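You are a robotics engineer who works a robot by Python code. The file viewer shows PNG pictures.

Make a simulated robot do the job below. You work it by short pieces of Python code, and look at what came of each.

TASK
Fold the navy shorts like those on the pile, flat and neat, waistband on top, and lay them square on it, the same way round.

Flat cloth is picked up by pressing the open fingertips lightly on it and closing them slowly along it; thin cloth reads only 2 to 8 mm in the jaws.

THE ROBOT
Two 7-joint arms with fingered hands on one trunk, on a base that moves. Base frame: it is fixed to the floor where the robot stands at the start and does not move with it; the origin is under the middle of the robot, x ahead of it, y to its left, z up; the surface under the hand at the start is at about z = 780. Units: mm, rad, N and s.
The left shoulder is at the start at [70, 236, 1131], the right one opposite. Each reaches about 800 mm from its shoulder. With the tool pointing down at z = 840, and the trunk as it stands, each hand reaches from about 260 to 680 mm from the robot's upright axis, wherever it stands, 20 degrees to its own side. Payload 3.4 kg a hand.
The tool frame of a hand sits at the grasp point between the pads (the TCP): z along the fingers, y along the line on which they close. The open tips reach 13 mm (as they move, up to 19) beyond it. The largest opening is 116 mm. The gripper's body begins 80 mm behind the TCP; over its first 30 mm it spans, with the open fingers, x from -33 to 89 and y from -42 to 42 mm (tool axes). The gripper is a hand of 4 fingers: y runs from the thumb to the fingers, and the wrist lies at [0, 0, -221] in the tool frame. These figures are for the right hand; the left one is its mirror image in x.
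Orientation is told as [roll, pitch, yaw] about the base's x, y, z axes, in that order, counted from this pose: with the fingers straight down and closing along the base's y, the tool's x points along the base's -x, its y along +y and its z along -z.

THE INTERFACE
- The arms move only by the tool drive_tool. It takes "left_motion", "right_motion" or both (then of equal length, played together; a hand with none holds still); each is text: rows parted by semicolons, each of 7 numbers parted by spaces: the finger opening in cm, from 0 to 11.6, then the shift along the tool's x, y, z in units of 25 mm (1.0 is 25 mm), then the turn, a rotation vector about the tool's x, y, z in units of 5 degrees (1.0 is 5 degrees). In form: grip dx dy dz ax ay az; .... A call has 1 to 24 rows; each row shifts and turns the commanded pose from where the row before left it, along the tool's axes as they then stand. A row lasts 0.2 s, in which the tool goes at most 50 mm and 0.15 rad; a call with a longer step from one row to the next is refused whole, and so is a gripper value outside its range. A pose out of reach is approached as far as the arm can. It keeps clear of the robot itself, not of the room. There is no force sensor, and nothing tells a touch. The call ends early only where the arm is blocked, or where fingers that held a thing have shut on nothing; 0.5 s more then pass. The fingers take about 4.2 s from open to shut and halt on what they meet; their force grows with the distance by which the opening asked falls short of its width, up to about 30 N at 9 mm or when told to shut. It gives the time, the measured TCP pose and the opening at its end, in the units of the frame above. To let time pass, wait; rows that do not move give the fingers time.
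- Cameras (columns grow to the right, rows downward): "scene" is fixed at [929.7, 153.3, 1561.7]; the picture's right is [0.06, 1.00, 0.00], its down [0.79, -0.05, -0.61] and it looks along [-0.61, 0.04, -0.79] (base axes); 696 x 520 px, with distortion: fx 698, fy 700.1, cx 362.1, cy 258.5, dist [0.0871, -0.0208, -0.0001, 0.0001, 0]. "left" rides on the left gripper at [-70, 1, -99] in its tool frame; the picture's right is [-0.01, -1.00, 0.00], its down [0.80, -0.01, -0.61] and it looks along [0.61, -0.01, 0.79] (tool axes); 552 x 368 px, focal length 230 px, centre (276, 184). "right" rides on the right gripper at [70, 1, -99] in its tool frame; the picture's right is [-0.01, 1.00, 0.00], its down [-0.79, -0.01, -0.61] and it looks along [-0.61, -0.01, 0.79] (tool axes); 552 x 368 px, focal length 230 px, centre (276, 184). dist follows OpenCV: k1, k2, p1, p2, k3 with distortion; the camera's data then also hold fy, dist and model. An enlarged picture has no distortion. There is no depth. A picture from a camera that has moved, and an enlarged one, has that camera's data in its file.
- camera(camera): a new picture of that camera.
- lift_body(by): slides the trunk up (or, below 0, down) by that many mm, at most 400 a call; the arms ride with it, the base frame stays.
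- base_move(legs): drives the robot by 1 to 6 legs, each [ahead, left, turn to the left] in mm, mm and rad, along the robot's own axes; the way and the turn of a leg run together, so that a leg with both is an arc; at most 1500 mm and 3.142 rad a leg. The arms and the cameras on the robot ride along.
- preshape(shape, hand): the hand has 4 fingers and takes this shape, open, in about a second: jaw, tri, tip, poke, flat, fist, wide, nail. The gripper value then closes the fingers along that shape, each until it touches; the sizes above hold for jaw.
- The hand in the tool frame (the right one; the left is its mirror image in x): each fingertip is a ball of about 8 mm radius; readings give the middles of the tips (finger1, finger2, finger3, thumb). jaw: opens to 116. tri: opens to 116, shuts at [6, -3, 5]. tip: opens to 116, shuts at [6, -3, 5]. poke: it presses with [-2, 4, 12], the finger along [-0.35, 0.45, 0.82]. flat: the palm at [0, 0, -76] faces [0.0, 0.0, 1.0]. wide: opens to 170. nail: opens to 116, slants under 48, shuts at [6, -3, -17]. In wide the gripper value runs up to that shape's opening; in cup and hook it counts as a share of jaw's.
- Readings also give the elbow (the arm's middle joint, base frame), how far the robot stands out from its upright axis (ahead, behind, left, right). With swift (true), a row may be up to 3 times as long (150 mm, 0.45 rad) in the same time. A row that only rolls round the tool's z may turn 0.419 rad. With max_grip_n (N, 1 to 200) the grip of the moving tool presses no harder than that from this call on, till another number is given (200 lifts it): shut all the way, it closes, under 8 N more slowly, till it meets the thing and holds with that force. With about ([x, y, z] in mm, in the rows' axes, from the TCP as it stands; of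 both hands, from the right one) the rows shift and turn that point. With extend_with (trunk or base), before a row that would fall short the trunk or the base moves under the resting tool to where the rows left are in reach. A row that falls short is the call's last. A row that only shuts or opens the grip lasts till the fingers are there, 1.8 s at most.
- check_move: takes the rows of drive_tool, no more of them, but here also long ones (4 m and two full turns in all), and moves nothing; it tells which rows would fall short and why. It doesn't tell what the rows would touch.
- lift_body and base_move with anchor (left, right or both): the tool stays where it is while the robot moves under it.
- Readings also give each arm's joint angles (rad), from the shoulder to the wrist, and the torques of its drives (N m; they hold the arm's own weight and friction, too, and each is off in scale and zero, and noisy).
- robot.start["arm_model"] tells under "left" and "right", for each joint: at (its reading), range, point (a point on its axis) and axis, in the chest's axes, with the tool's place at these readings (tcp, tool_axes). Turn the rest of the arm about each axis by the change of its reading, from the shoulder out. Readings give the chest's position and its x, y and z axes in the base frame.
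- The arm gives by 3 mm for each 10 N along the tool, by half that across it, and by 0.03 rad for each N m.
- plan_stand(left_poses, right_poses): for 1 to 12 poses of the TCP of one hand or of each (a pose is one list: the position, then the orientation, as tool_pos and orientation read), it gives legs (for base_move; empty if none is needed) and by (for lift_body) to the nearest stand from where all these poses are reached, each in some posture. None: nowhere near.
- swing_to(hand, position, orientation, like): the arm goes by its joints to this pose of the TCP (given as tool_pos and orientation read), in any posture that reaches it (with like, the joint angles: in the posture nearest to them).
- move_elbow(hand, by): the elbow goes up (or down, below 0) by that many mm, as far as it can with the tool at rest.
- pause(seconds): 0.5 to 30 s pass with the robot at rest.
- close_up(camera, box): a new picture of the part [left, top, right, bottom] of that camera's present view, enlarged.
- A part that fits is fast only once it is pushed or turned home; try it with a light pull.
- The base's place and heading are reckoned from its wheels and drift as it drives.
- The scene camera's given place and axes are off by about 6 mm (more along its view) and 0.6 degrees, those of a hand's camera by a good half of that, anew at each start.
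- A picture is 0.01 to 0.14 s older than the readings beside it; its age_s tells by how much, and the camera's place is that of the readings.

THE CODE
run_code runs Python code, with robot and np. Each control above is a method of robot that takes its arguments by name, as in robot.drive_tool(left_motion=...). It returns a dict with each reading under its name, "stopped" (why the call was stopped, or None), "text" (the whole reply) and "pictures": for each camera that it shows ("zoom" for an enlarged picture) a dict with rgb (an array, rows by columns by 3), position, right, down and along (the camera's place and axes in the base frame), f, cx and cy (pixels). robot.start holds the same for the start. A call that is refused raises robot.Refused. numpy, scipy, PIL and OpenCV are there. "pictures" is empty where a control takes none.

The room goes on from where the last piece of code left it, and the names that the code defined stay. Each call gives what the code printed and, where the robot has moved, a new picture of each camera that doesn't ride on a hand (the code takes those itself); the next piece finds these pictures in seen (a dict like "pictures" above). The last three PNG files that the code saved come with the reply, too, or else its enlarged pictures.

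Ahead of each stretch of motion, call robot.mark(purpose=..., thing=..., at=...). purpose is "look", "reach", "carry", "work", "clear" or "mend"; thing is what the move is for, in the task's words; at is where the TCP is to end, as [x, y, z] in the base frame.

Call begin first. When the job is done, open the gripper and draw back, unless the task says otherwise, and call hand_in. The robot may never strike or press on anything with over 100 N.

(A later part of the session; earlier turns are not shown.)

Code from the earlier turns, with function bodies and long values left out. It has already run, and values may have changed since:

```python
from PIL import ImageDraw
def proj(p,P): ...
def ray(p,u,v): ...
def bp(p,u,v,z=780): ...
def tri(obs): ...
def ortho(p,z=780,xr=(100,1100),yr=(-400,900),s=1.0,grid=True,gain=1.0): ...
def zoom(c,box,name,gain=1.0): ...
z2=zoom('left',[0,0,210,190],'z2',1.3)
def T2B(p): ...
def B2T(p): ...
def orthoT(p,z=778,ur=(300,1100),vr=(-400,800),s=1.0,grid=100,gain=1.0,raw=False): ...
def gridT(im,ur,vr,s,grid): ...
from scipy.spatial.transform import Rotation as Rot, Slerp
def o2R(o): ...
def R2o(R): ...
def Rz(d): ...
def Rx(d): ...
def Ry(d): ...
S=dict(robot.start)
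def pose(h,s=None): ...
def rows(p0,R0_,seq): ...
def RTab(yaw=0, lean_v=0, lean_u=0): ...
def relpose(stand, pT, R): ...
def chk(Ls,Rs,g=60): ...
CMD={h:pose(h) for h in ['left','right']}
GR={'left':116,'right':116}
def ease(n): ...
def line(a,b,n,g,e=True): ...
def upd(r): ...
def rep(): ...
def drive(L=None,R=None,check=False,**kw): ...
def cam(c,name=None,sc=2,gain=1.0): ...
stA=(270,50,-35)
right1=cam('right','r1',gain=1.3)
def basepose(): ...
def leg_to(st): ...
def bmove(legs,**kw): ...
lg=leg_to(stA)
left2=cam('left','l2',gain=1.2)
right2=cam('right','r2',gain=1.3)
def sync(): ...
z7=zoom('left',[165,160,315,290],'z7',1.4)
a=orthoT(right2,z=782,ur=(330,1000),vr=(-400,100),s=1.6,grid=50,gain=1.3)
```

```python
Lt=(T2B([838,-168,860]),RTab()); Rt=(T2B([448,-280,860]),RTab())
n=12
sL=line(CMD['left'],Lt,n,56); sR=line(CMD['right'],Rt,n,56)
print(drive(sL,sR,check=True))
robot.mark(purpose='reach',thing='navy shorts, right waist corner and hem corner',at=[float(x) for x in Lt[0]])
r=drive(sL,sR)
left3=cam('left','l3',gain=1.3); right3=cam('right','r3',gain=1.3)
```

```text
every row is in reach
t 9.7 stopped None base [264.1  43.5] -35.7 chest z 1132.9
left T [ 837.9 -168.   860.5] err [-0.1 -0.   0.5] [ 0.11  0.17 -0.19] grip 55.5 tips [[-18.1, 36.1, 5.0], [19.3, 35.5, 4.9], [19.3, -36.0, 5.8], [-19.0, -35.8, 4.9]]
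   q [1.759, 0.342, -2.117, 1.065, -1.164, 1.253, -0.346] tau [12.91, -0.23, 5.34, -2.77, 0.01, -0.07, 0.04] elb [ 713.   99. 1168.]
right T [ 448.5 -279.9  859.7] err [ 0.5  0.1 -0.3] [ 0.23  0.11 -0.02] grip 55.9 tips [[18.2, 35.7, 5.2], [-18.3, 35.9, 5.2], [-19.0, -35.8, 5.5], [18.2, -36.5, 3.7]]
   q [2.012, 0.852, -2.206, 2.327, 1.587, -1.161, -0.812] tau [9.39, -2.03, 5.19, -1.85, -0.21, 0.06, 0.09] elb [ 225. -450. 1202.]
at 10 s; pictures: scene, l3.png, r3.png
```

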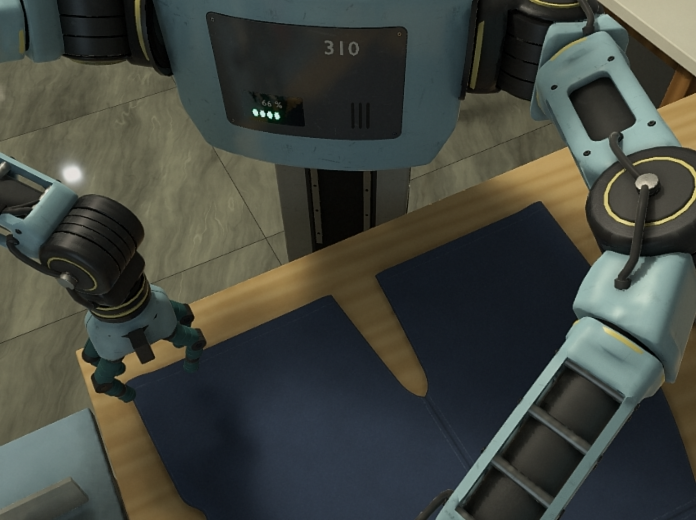

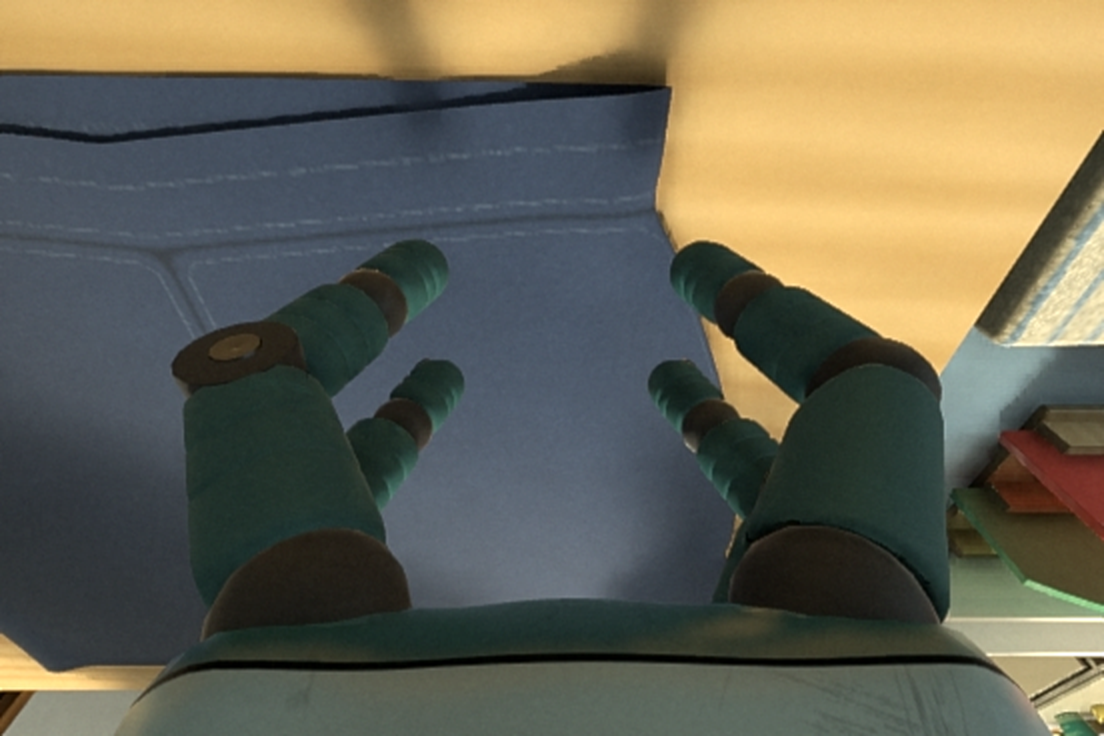

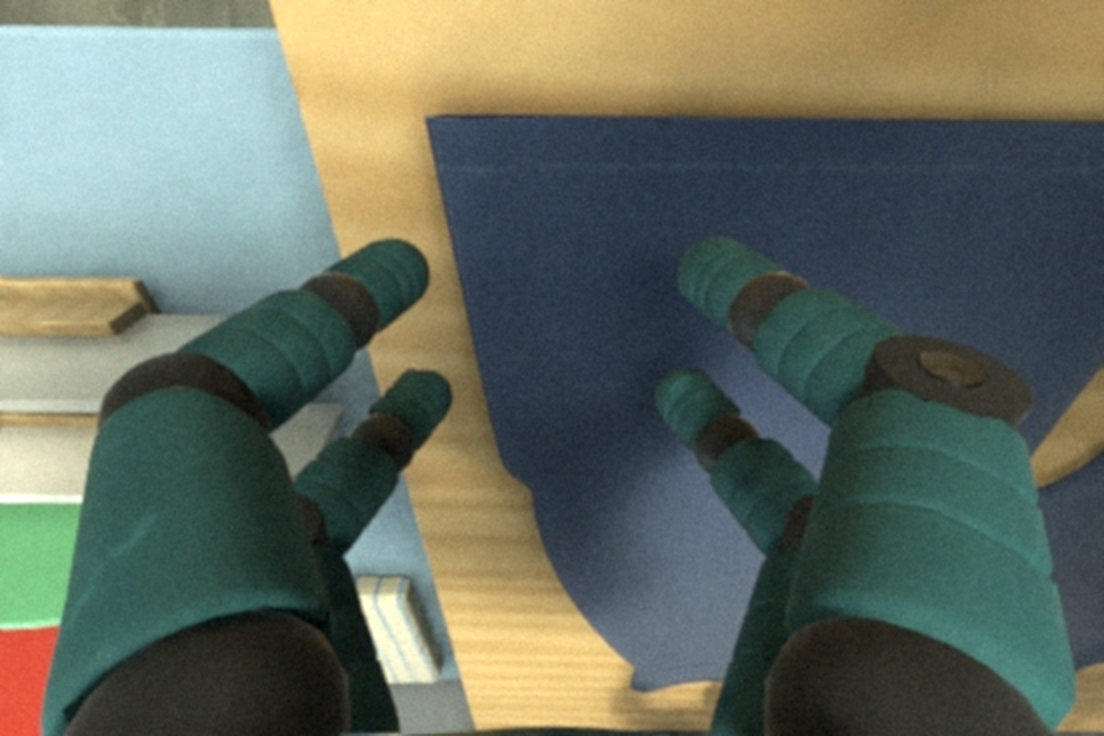

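```python
from scipy.ndimage import gaussian_filter as gf
def sweep(p,q,ur,vr,zs=np.arange(765,805,1.0),s=1.0):
    out=[]
    for z in zs:
        A=[]
        for c in (p,q):
            g=orthoT(c,z,ur,vr,s,raw=True).astype(float); g=np.log(g[...,0]+g[...,1]+10); A.append(gf(g,1.2)-gf(g,6))
        out.append(np.corrcoef(A[0].ravel(),A[1].ravel())[0,1])
    i=int(np.argmax(out)); return zs[i],round(out[i],3)
print('R hem corner',sweep(right2,right3,(385,440),(-345,-290)))
print('R hem edge',sweep(right2,right3,(385,440),(-260,-100)))
print('R table edge',sweep(right2,right3,(385,450),(-385,-340)))
print('R notch',sweep(right2,right3,(560,640),(-325,-270)))
print('R wood',sweep(right2,right3,(520,760),(-350,-320)))
print('R far corner',sweep(right2,right3,(820,960),(-260,-130)))
print('L centre seam',sweep(left2,left3,(770,800),(-25,10)))
z9=zoom('left',[250,20,400,120],'z9',1.5)
orthoT(left3,z=784,ur=(700,930),vr=(-280,30),s=3.5,grid=20,gain=1.4).save('a.png')
orthoT(right3,z=784,ur=(380,630),vr=(-380,-80),s=3.5,grid=20,gain=1.4).save('b.png')
```

```text
R hem corner (np.float64(799.0), np.float64(0.98))
R hem edge (np.float64(776.0), np.float64(0.949))
R table edge (np.float64(778.0), np.float64(0.465))
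R notch (np.float64(794.0), np.float64(0.906))
R wood (np.float64(787.0), np.float64(0.124))
R far corner (np.float64(794.0), np.float64(0.584))
L centre seam (np.float64(788.0), np.float64(0.01))
z9 (368, 552, 3) {'position': array([893.4, 232.3, 959.9]), 'right': array([ 0.4271, -0.9042, -0.0042]), 'down': array([-0.7166, -0.3413,  0.6083]), 'along': array([-0.5514, -0.2568, -0.7938]), 'f': 845.6, 'cx': 95.7, 'cy': 603.5, 'age_s': 0.026}
at 10 s; pictures: z9.png, a.png, b.png
```

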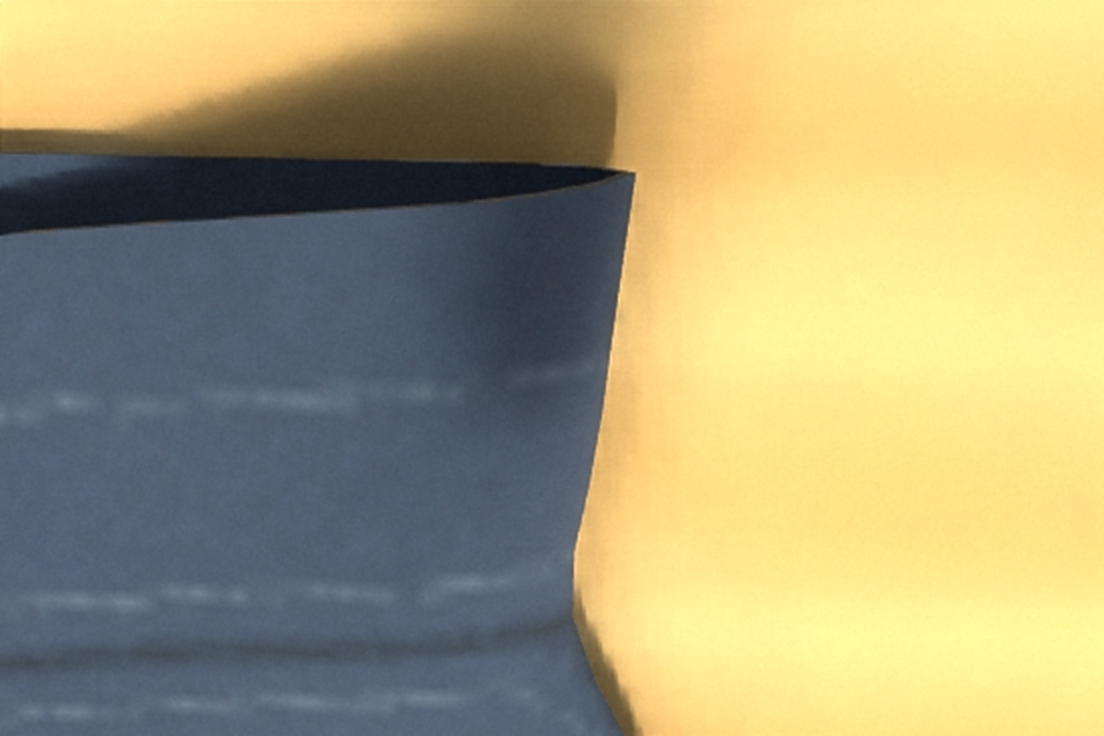

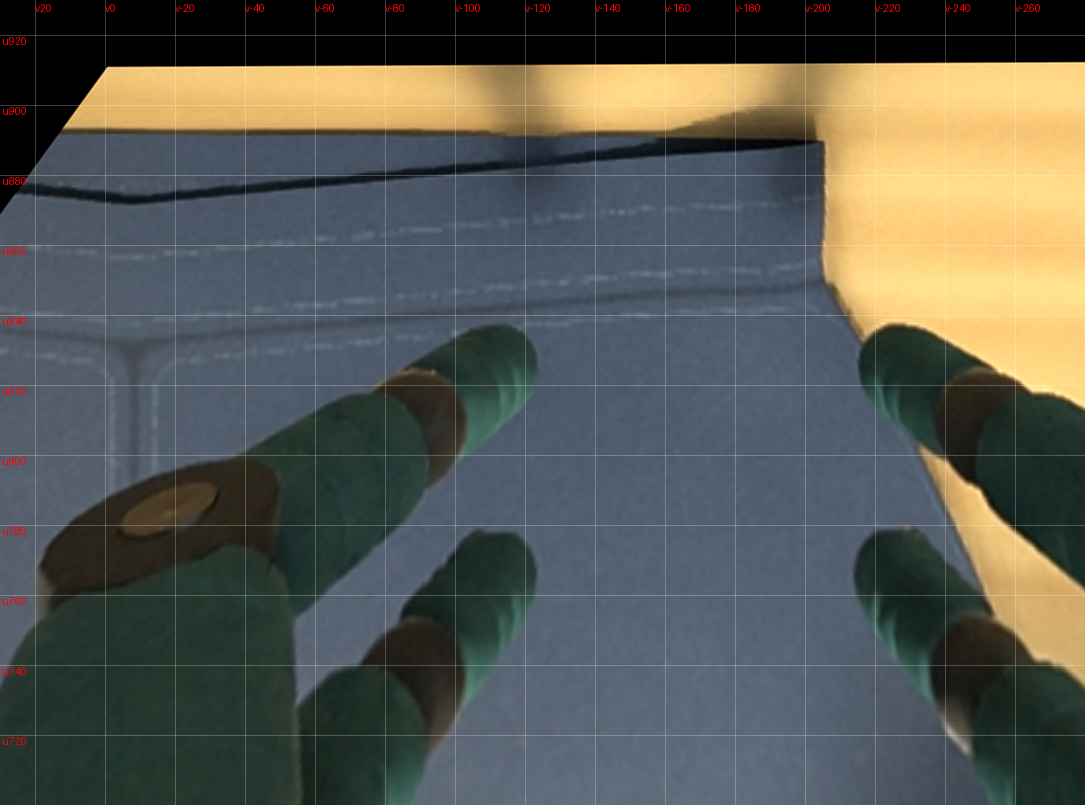

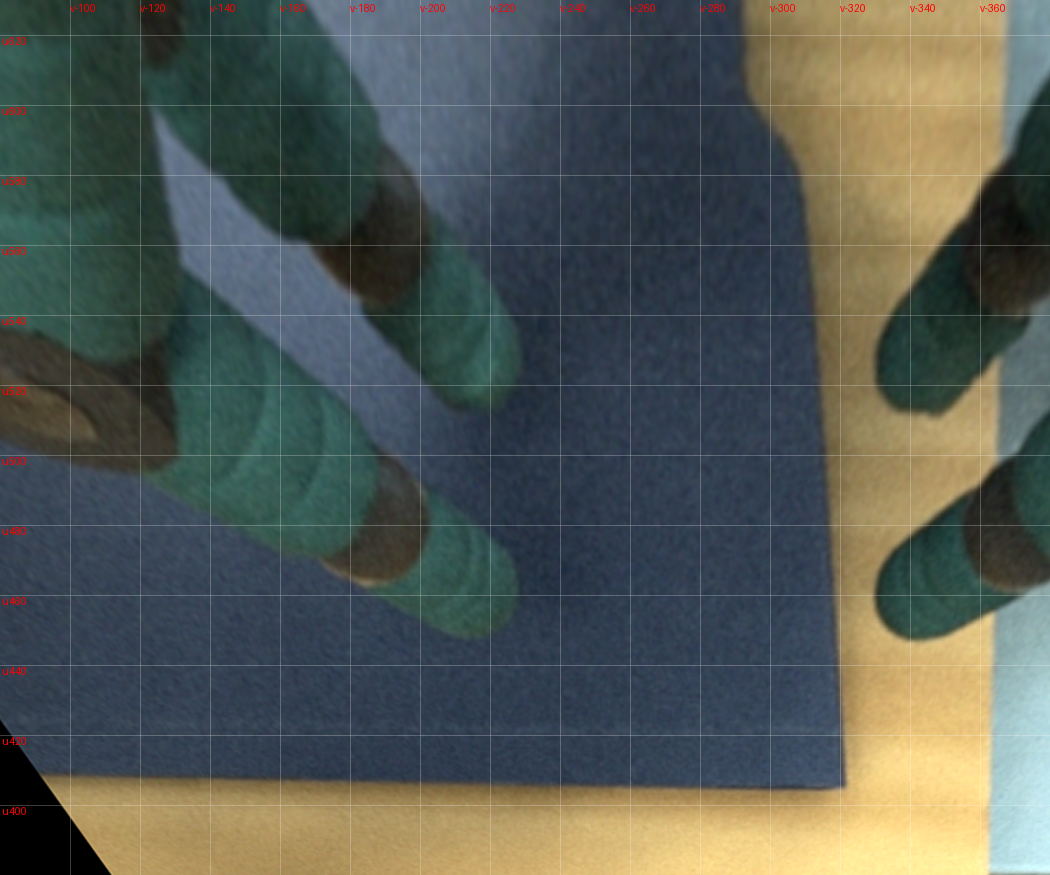

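```python
def edge_v(p,u,v0,v1,z=784,w=6):
    s=4
    o=orthoT(p,z,(u-w,u+w),(v0,v1),s,raw=True).astype(float); g=(o[...,0]-o[...,2]).mean(0)
    g=gf(g,2); d=np.abs(np.gradient(g)); i=int(np.argmax(d[3:-3]))+3
    k=np.arange(max(0,i-8),min(len(d),i+9)); ww=np.clip(d[k]-0.5*d[i],0,None)
    return v1-(k*ww).sum()/ww.sum()/s
zr=zoom('right',[430,150,552,250],'zr',1.4)
for u in (520,530,540,550):
    a2=edge_v(right2,u,-35,-8)-edge_v(right2,u,-330,-295); a3=edge_v(right3,u,-35,-8)-edge_v(right3,u,-330,-295)
    a0=edge_v(right0,u,-35,-8)-edge_v(right0,u,-330,-295); asn=edge_v(scene0,u,-40,-8)-edge_v(scene0,u,-330,-290)
    h2=right2['position'][2]-784;h3=right3['position'][2]-784;h0=right0['position'][2]-784;hs=1561.7-784
    print(u,round(a3,1),round(a2,1),round(a0,1),round(asn,1),'z',[round(784+(a3-a)/(a3/h3-a/h),1) for a,h in ((a2,h2),(a0,h0),(asn,hs))])
# left camera: half waist width at u=815
print('L3',edge_v(left3,865,-220,-190),'L2',edge_v(left2,865,180,210))
```

```text
zr (368, 552, 3) {'position': array([461.6, -93. , 958.3]), 'right': array([-0.4141,  0.9102,  0.0058]), 'down': array([0.725 , 0.326 , 0.6066]), 'along': array([ 0.5503,  0.2553, -0.7949]), 'f': 845.6, 'cx': -463.7, 'cy': 125.1, 'age_s': 0.033}
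520 297.6 291.6 287.3 281.7 z [np.float64(792.4), np.float64(793.1), np.float64(795.8)]
530 297.9 291.8 287.0 282.0 z [np.float64(792.5), np.float64(793.6), np.float64(795.8)]
540 298.0 291.9 287.4 282.2 z [np.float64(792.5), np.float64(793.3), np.float64(795.8)]
550 298.1 292.1 287.4 282.3 z [np.float64(792.3), np.float64(793.3), np.float64(795.7)]
L3 -205.27566856368807 L2 191.89367268905778
at 10 s; pictures: zr.png
```

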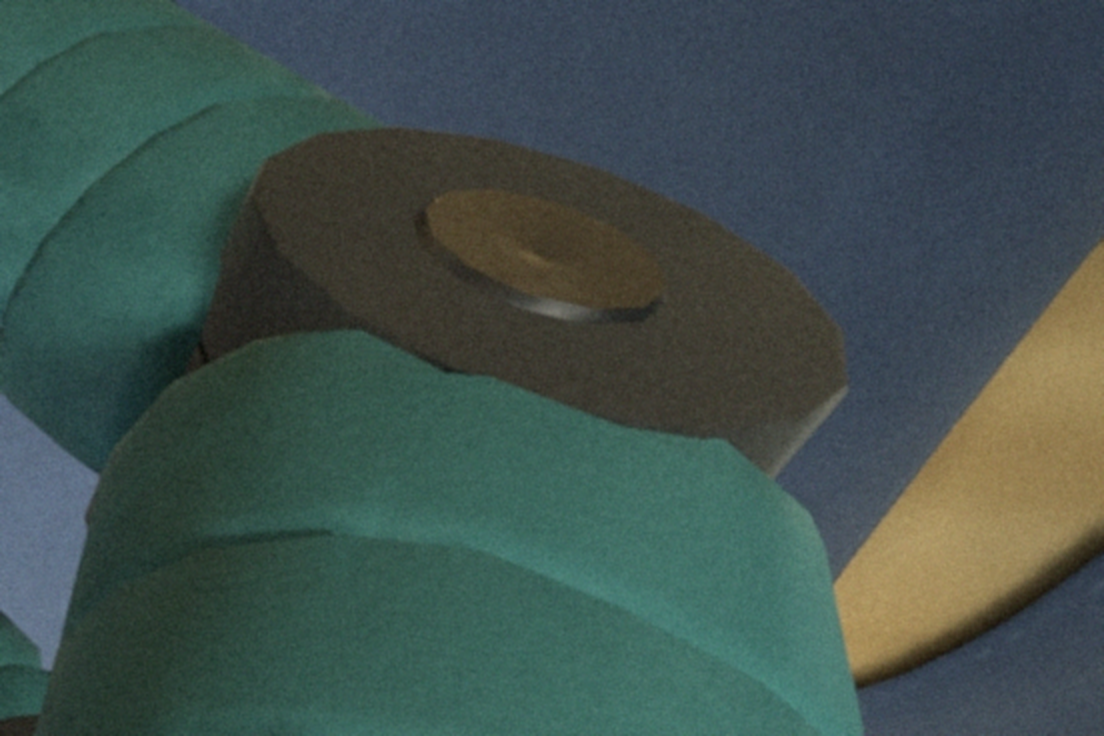

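```python
AM=robot.start['arm_model']
def fk(h,q):
    m=AM[h]; R=np.eye(3); t=np.zeros(3); ax=[];pt=[]
    for i in range(7):
        a=R@np.array(m['axis'][i]); p=R@np.array(m['point'][i])+t; ax.append(a);pt.append(p)
        Q=Rot.from_rotvec(a/np.linalg.norm(a)*(q[i]-m['at'][i])).as_matrix(); R=Q@R; t=Q@(t-p)+p
    tcp=R@np.array(m['tcp'])+t
    return tcp,np.array(ax),np.array(pt)
def jz(h):
    tcp,ax,pt=fk(h,S[h+'_joint angles']); return np.cross(ax,tcp-pt)[:,2]/1000
def goT(l=None,r=None,n=4,gl=None,gr=None,Rl=None,Rr=None,e=True,**kw):
    sL=line(CMD['left'],(T2B(l),CMD['left'][1] if Rl is None else Rl),n,GR['left'] if gl is None else gl,e) if l is not None else None
    sR=line(CMD['right'],(T2B(r),CMD['right'][1] if Rr is None else Rr),n,GR['right'] if gr is None else gr,e) if r is not None else None
    return drive(sL,sR,**kw)
robot.mark(purpose='reach',thing='navy shorts, right waist corner and hem corner',at=[float(x) for x in T2B([838,-168,797])])
r=goT([838,-168,803],[448,-280,803],n=6)
print(jz('left').round(3),jz('right').round(3))
left4=cam('left','l4',gain=1.4); right4=cam('right','r4',gain=1.4)
```

```text
t 11.3 stopped None base [264.1  43.5] -35.7 chest z 1131.4
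left T [ 837.6 -168.4  803.9] err [-0.4 -0.4  0.9] [ 0.17  0.17 -0.19] grip 55.5 tips [[-18.1, 36.1, 5.0], [19.3, 35.5, 4.9], [19.3, -36.0, 5.8], [-19.0, -35.8, 4.9]]
   q [1.646, 0.305, -2.135, 0.995, -1.192, 1.169, -0.363] tau [14.05, -0.01, 4.72, -2.25, -0.12, -0.17, 0.1] elb [ 711.   89. 1136.]
right T [ 448.5 -280.   802.7] err [ 0.5  0.  -0.3] [0.23 0.11 0.1 ] grip 55.9 tips [[18.2, 35.7, 5.2], [-18.3, 35.9, 5.2], [-19.0, -35.8, 5.5], [18.2, -36.5, 3.7]]
   q [1.801, 0.833, -2.197, 2.267, 1.393, -1.122, -0.766] tau [8.99, -0.64, 5.08, -0.51, -0.2, -0.09, 0.05] elb [ 238. -455. 1161.]
[ 0.519  0.007  0.228 -0.115 -0.001  0.     0.   ] [ 0.268  0.018  0.25   0.036 -0.     0.001 -0.   ]
at 11 s; pictures: scene, l4.png, r4.png
```

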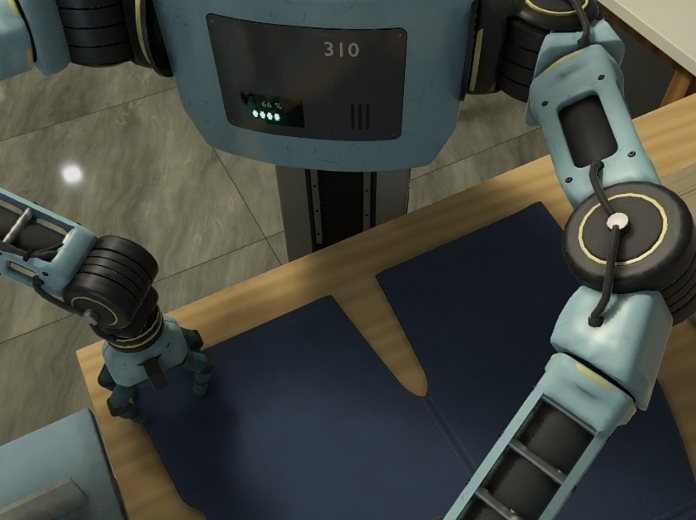

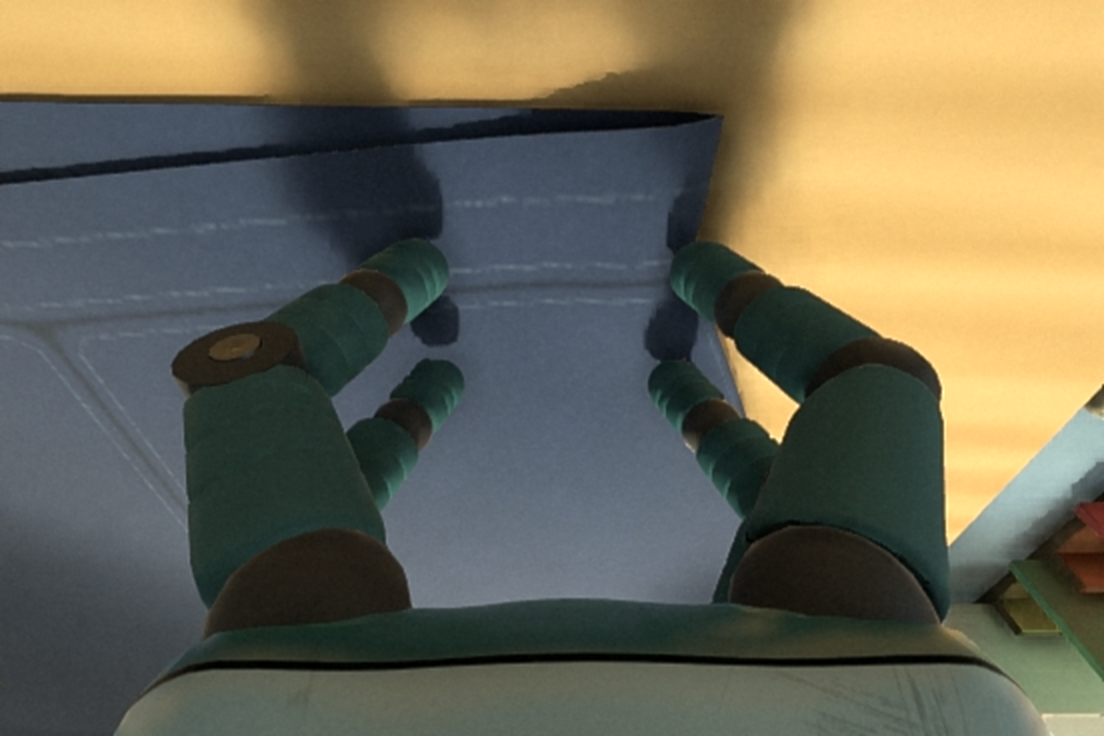

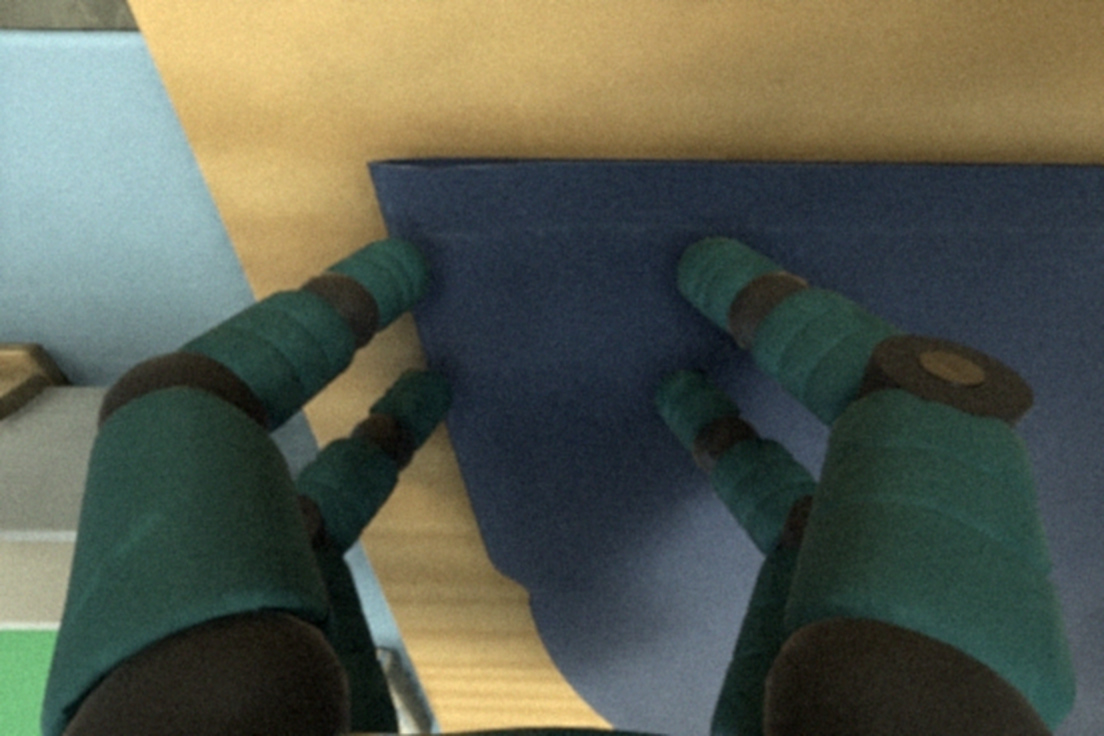

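```python
print('junction',[ (B2T(X).round(1),e) for X,e in [tri([(left3,168/2,252/2),(left4,45/2,326/2)])]])
print('corner',[ (B2T(X).round(1),e) for X,e in [tri([(left3,671/2,86/2),(left4,723/2,115/2)])]])
print('seam end',[ (B2T(X).round(1),e) for X,e in [tri([(left3,655/2,210/2),(left4,690/2,285/2)])]])
for z in (780,784,788):
    print(z,'shadow3',B2T(bp(left3,420/2,133/2,z)).round(1),'shadow4',B2T(bp(left4,437/2,346/2,z)).round(1),B2T(bp(left4,418/2,238/2,z)).round(1))
print(sweep(left3,left4,(845,885),(-90,-20)))
print('R',[ (B2T(X).round(1),e) for X,e in [tri([(right3,426/2,117/2),(right4,368/2,161/2)]),tri([(right3,532/2,490/2),(right4,529/2,590/2)]),tri([(right3,277/2,29/2),(right4,139/2,31/2)])]])
```

```text
junction [(array([830.6, -10.1, 783.1]), [array([0.1, 0. ]), array([-0.1, -0.1])])]
corner [(array([ 890.5, -204. ,  790.4]), [array([ 0.1, -0.1]), array([-0.1,  0.2])])]
seam end [(array([ 853.6, -202.5,  797.5]), [array([-0.5,  0.3]), array([ 0.7, -0.3])])]
780 shadow3 [ 874.6 -119.6  780. ] shadow4 [ 821.8 -129.7  780. ] [ 858.3 -129.8  780. ]
784 shadow3 [ 875.4 -120.7  784. ] shadow4 [ 824.6 -130.9  784. ] [ 859.9 -131.   784. ]
788 shadow3 [ 876.1 -121.7  788. ] shadow4 [ 827.4 -132.1  788. ] [ 861.5 -132.2  788. ]
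(np.float64(767.0), np.float64(0.792))
R [(array([ 403.1, -318. ,  797. ]), [array([-0.3, -0.4]), array([0.4, 0.5])]), (array([ 591.5, -291.7,  793.5]), [array([0., 0.]), array([-0.1,  0. ])]), (array([ 380.7, -359.3,  789.9]), [array([-0.2, -0.6]), array([0.4, 1. ])])]
at 11 s; pictures: none, as the robot has not moved
```

```python
r=goT([838,-168,794],[448,-280,794],n=3)
left5=cam('left','l5',gain=1.4); right5=cam('right','r5',gain=1.4)
```

```text
t 12.4 stopped None base [264.1  43.5] -35.7 chest z 1131.6
left T [ 837.5 -168.1  795.3] err [-0.5 -0.1  1.3] [ 0.17  0.11 -0.19] grip 55.5 tips [[-18.1, 36.1, 5.0], [19.3, 35.5, 4.9], [19.3, -36.0, 5.8], [-19.0, -35.8, 4.9]]
   q [1.625, 0.297, -2.136, 0.976, -1.197, 1.159, -0.368] tau [12.05, -1.01, 4.54, -2.11, 0.23, 0.01, 0.02] elb [ 710.   87. 1131.]
right T [ 448.4 -279.8  794.9] err [0.4 0.2 0.9] [0.4  0.11 0.1 ] grip 55.9 tips [[18.2, 35.7, 5.2], [-18.3, 35.9, 5.2], [-19.0, -35.8, 5.5], [18.2, -36.5, 3.7]]
   q [1.778, 0.826, -2.204, 2.251, 1.374, -1.108, -0.766] tau [8.71, -0.74, 4.49, -1.06, -0.2, 0.02, 0.06] elb [ 240. -455. 1157.]
at 12 s; pictures: scene, l5.png, r5.png
```

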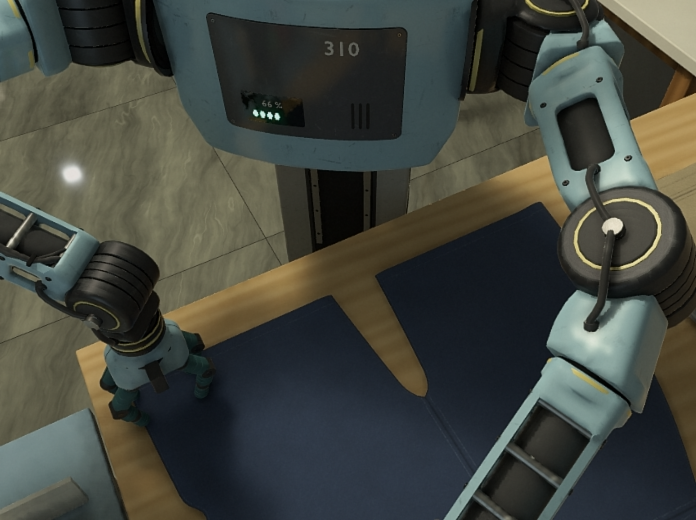

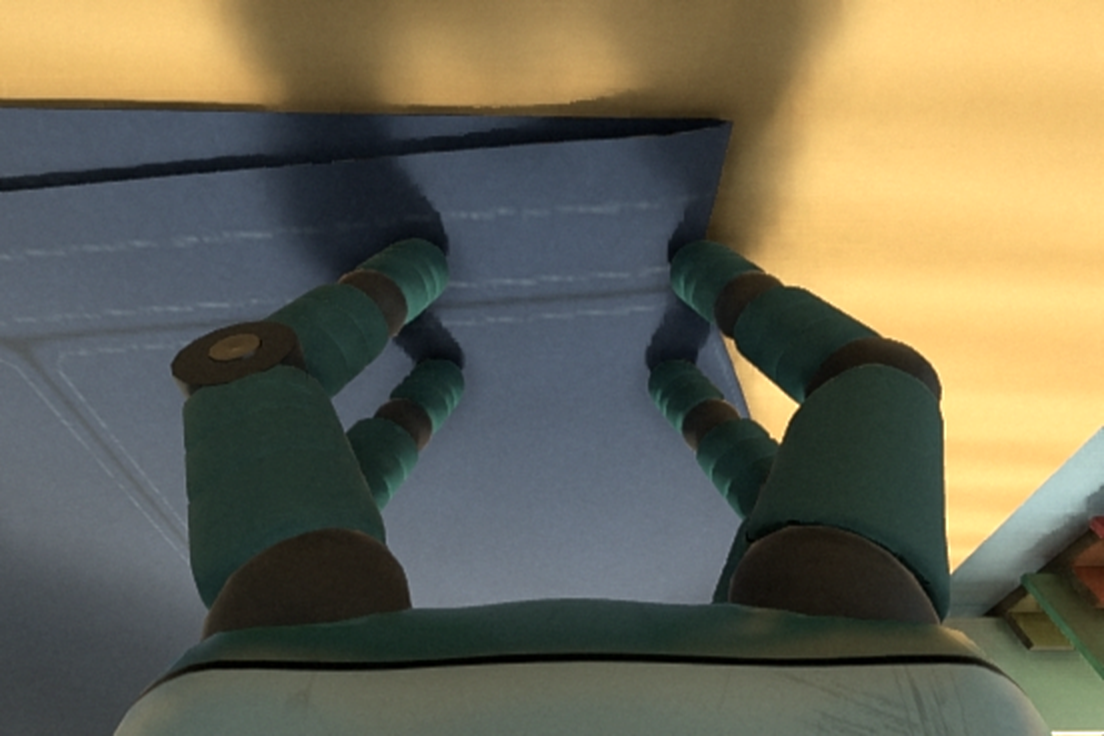

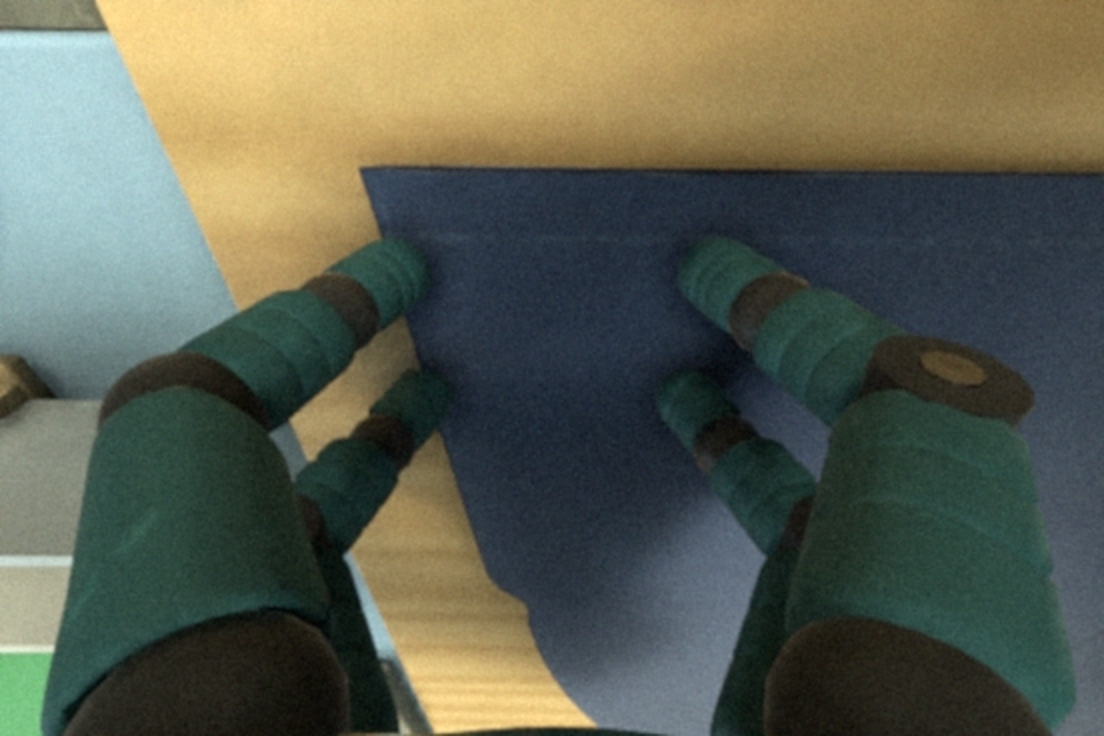

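```python
def closing(h,gs,dirT,z=None,share=0.5,gmin=6):
    p,R=CMD[h]; g0=GR[h]; out=[]
    for g in gs:
        q=p+T2B(dirT)*share*(g0-max(g,gmin))
        if z is not None: q[2]=z
        out.append((q,R,g))
    return out
robot.mark(purpose='reach',thing='navy shorts, pinch the right side edge',at=[float(x) for x in T2B([838,-143,792.5])])
gs=[51,46,41,36,31,26]
r=drive(closing('left',gs,[0,1,0],792.5),closing('right',gs,[0,1,0],792.5))
left6=cam('left','l6',gain=1.5); right6=cam('right','r6',gain=1.5)
```

```text
t 14.2 stopped None base [264.1  43.4] -35.7 chest z 1131.6
left T [ 837.8 -153.1  795.9] err [-0.2 -0.1  3.4] [-0.   -0.11 -0.19] grip 24.8 tips [[-18.8, 20.4, 4.8], [19.3, 20.9, 4.6], [19.0, -20.5, 5.2], [-18.8, -21.9, 4.8]]
   q [1.649, 0.356, -2.149, 1.065, -1.216, 1.134, -0.346] tau [10.27, -0.98, 3.72, -1.96, 0.08, -0.04, 0.01] elb [ 717.  103. 1137.]
right T [ 448.5 -265.5  795.9] err [ 0.5 -0.5  3.4] [ 0.29 -0.   -0.02] grip 24.8 tips [[19.1, 20.0, 5.2], [-19.3, 21.2, 5.7], [-19.7, -21.8, 4.8], [19.1, -21.9, 6.3]]
   q [1.766, 0.789, -2.189, 2.269, 1.361, -1.114, -0.707] tau [5.96, -1.95, 3.27, -0.38, 0.18, 0.44, 0.09] elb [ 250. -452. 1156.]
at 14 s; pictures: scene, l6.png, r6.png
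```

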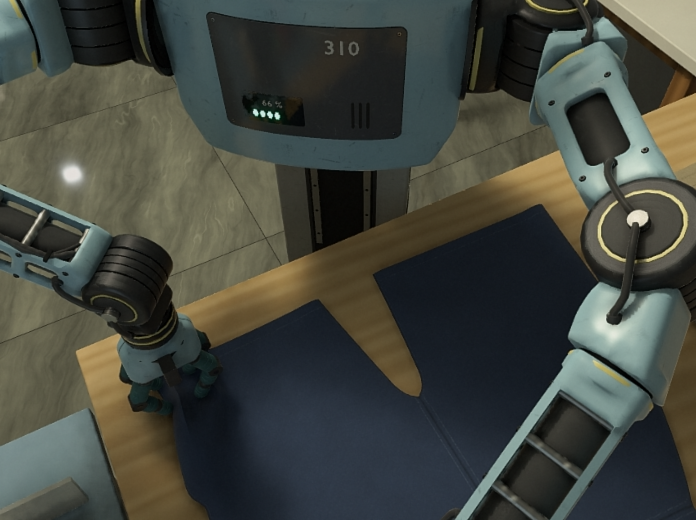

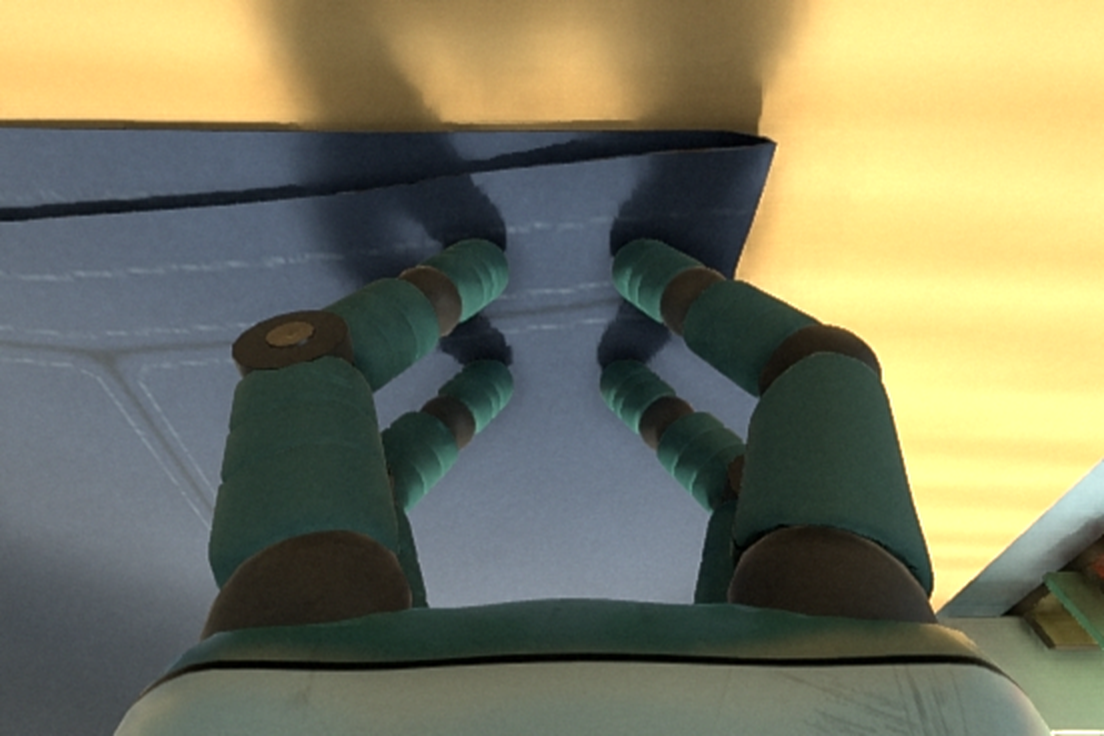

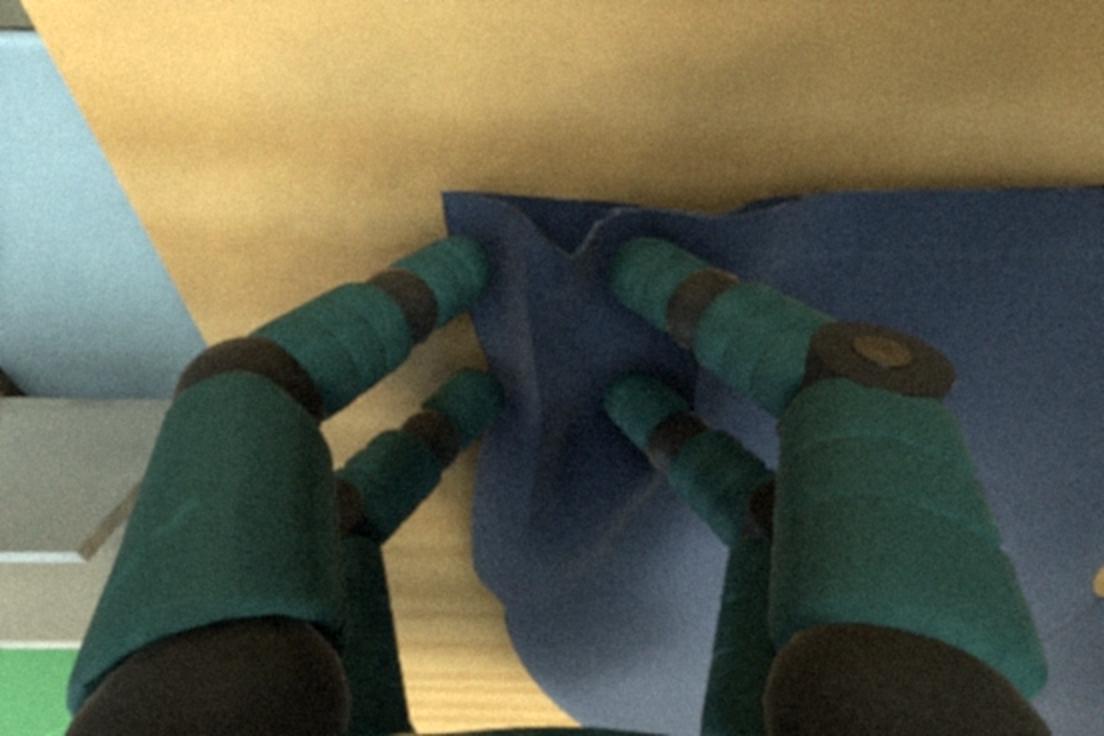

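```python
z10=zoom('right',[200,80,380,230],'z10',2.0)
z11=zoom('left',[200,50,410,200],'z11',1.8)
orthoT(left6,z=783,ur=(700,930),vr=(-280,30),s=3.5,grid=20,gain=1.4).save('a.png')
```

```text
z10 (368, 552, 3) {'position': array([455.4, -80.3, 894.4]), 'right': array([-0.4136,  0.9104,  0.0065]), 'down': array([0.7244, 0.3249, 0.608 ]), 'along': array([ 0.5515,  0.2562, -0.794 ]), 'f': 563.7, 'cx': 241.7, 'cy': 255.1, 'age_s': 0.035}
z11 (368, 552, 3) {'position': array([886.4, 245.8, 895.5]), 'right': array([ 0.4269, -0.9043, -0.0018]), 'down': array([-0.72  , -0.3411,  0.6044]), 'along': array([-0.5472, -0.2567, -0.7967]), 'f': 563.7, 'cx': 204.9, 'cy': 328.7, 'age_s': 0.028}
at 14 s; pictures: z10.png, z11.png, a.png
```

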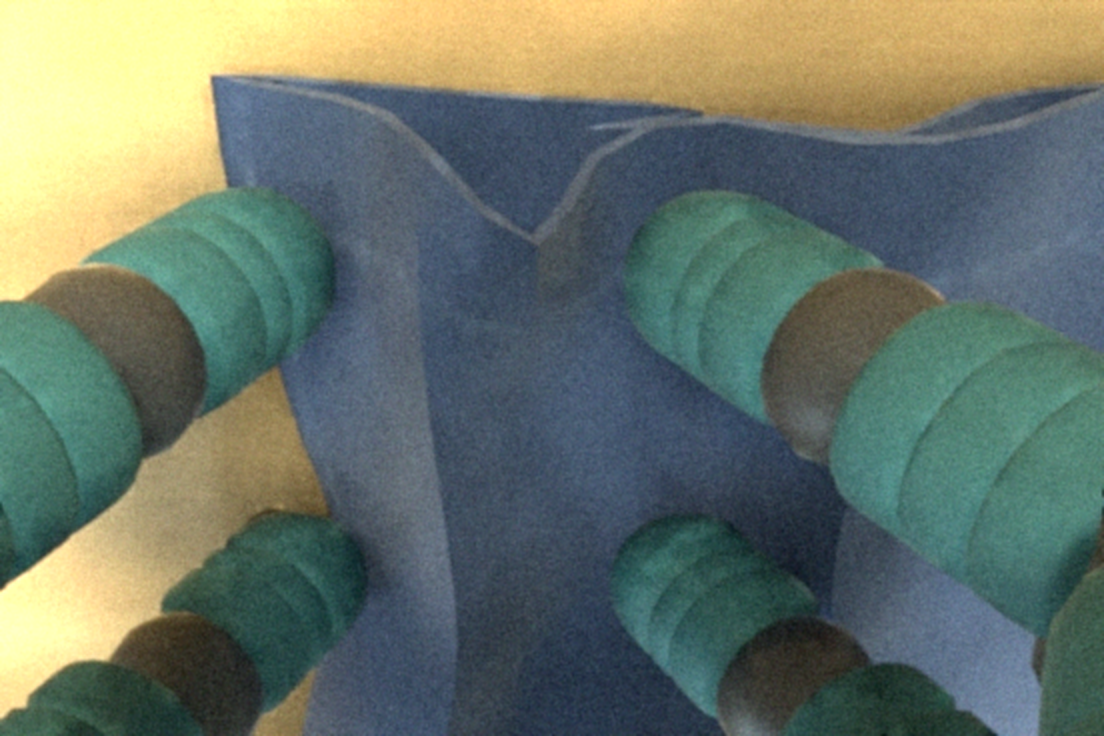

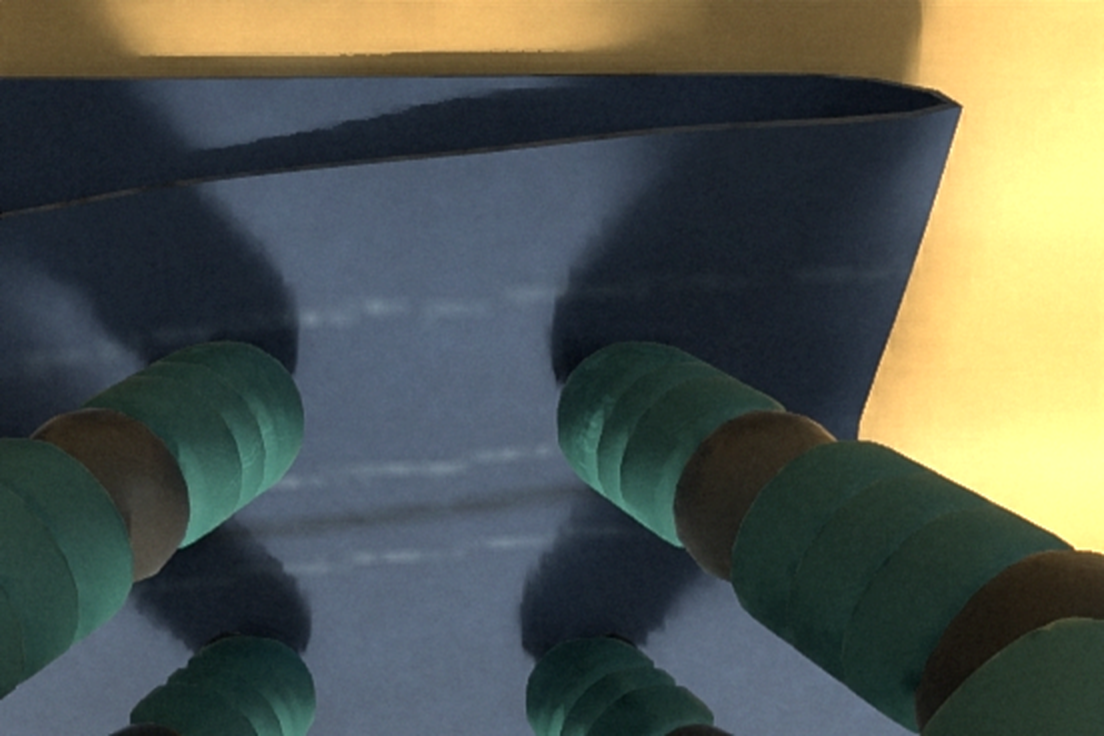

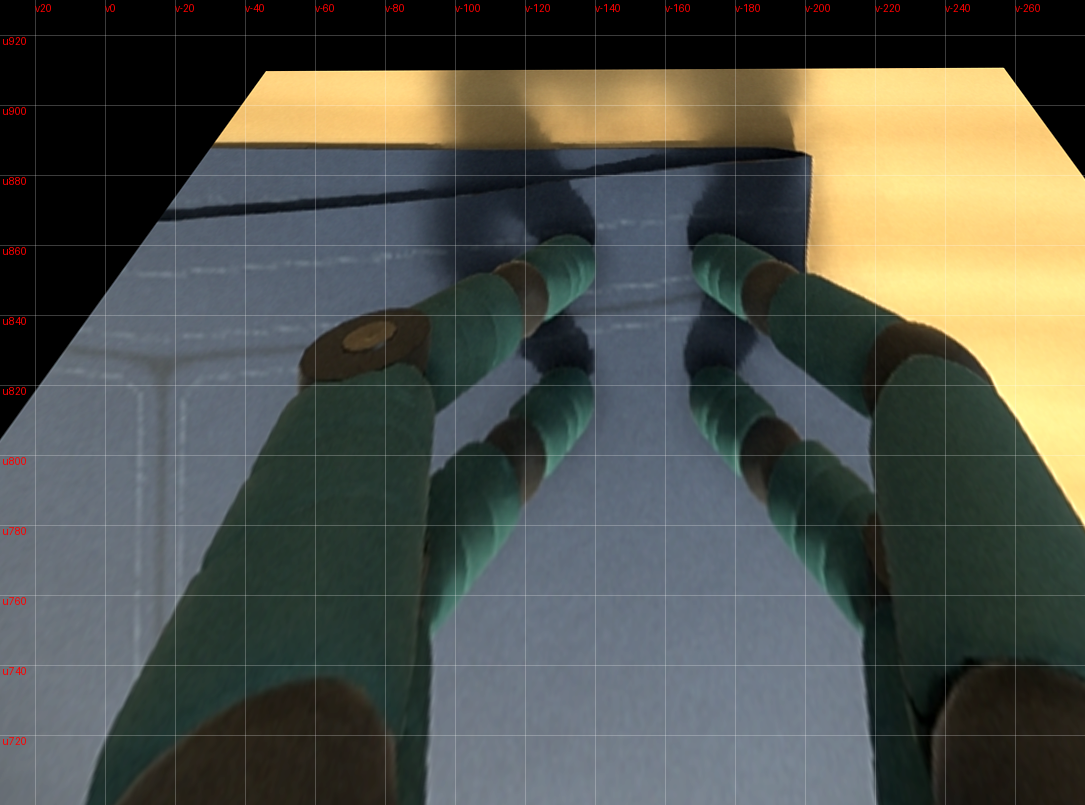

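```python
robot.mark(purpose='mend',thing='navy shorts, new pinch at the right waist corner',at=[float(x) for x in T2B([846,-180,806])])
p,R=CMD['left']
up=(T2B([838,-153,806]),R)
Rl=RTab(yaw=10)
seq=line(CMD['left'],up,2,26,e=False)+line(up,(T2B([846,-180,806]),Rl),7,68)
r=drive(L=seq)
left7=cam('left','l7',gain=1.5)
def tipsT(h):
    p,R=pose(h); return B2T(p+np.array(S[h+'_fingertips'])@R.T)
def orthoTips(pic,h,z,ur,vr,s=3.5,gain=1.4,grid=20):
    im=orthoT(pic,z=z,ur=ur,vr=vr,s=s,grid=grid,gain=gain); d=ImageDraw.Draw(im)
    for hh in ([h] if isinstance(h,str) else h):
      for t in tipsT(hh):
        x,y=(vr[1]-t[1])*s,(ur[1]-t[0])*s; d.ellipse([x-8*s,y-8*s,x+8*s,y+8*s],outline=(255,0,255))
    return im
orthoTips(left7,'left',784,(700,930),(-280,30)).save('a.png')
```

```text
t 16.5 stopped None base [264.1  43.5] -35.7 chest z 1131.5
left T [ 845.9 -180.3  807. ] err [-0.1 -0.3  1. ] [0.28 0.05 0.01] grip 67.0 tips [[-19.1, 42.6, 5.1], [19.0, 40.8, 5.0], [20.1, -42.5, 4.8], [-18.8, -41.9, 4.0]]
   q [1.614, 0.237, -2.119, 0.857, -1.168, 1.206, -0.243] tau [13.53, -1.01, 4.74, -2.51, 0.03, 0.0, 0.0] elb [ 704.   72. 1128.]
right T [ 448.8 -264.9  795.8] err [0.8 0.1 3.3] [ 0.63 -0.11  0.1 ] grip 27.0 tips [[18.7, 21.3, 5.2], [-19.7, 22.5, 5.0], [-19.7, -21.8, 4.8], [18.5, -20.4, 4.1]]
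   q [1.766, 0.792, -2.189, 2.271, 1.363, -1.112, -0.71] tau [7.07, -1.56, 2.93, -0.45, -0.11, 0.06, 0.13] elb [ 249. -453. 1156.]
at 16 s; pictures: scene, l7.png, a.png
```

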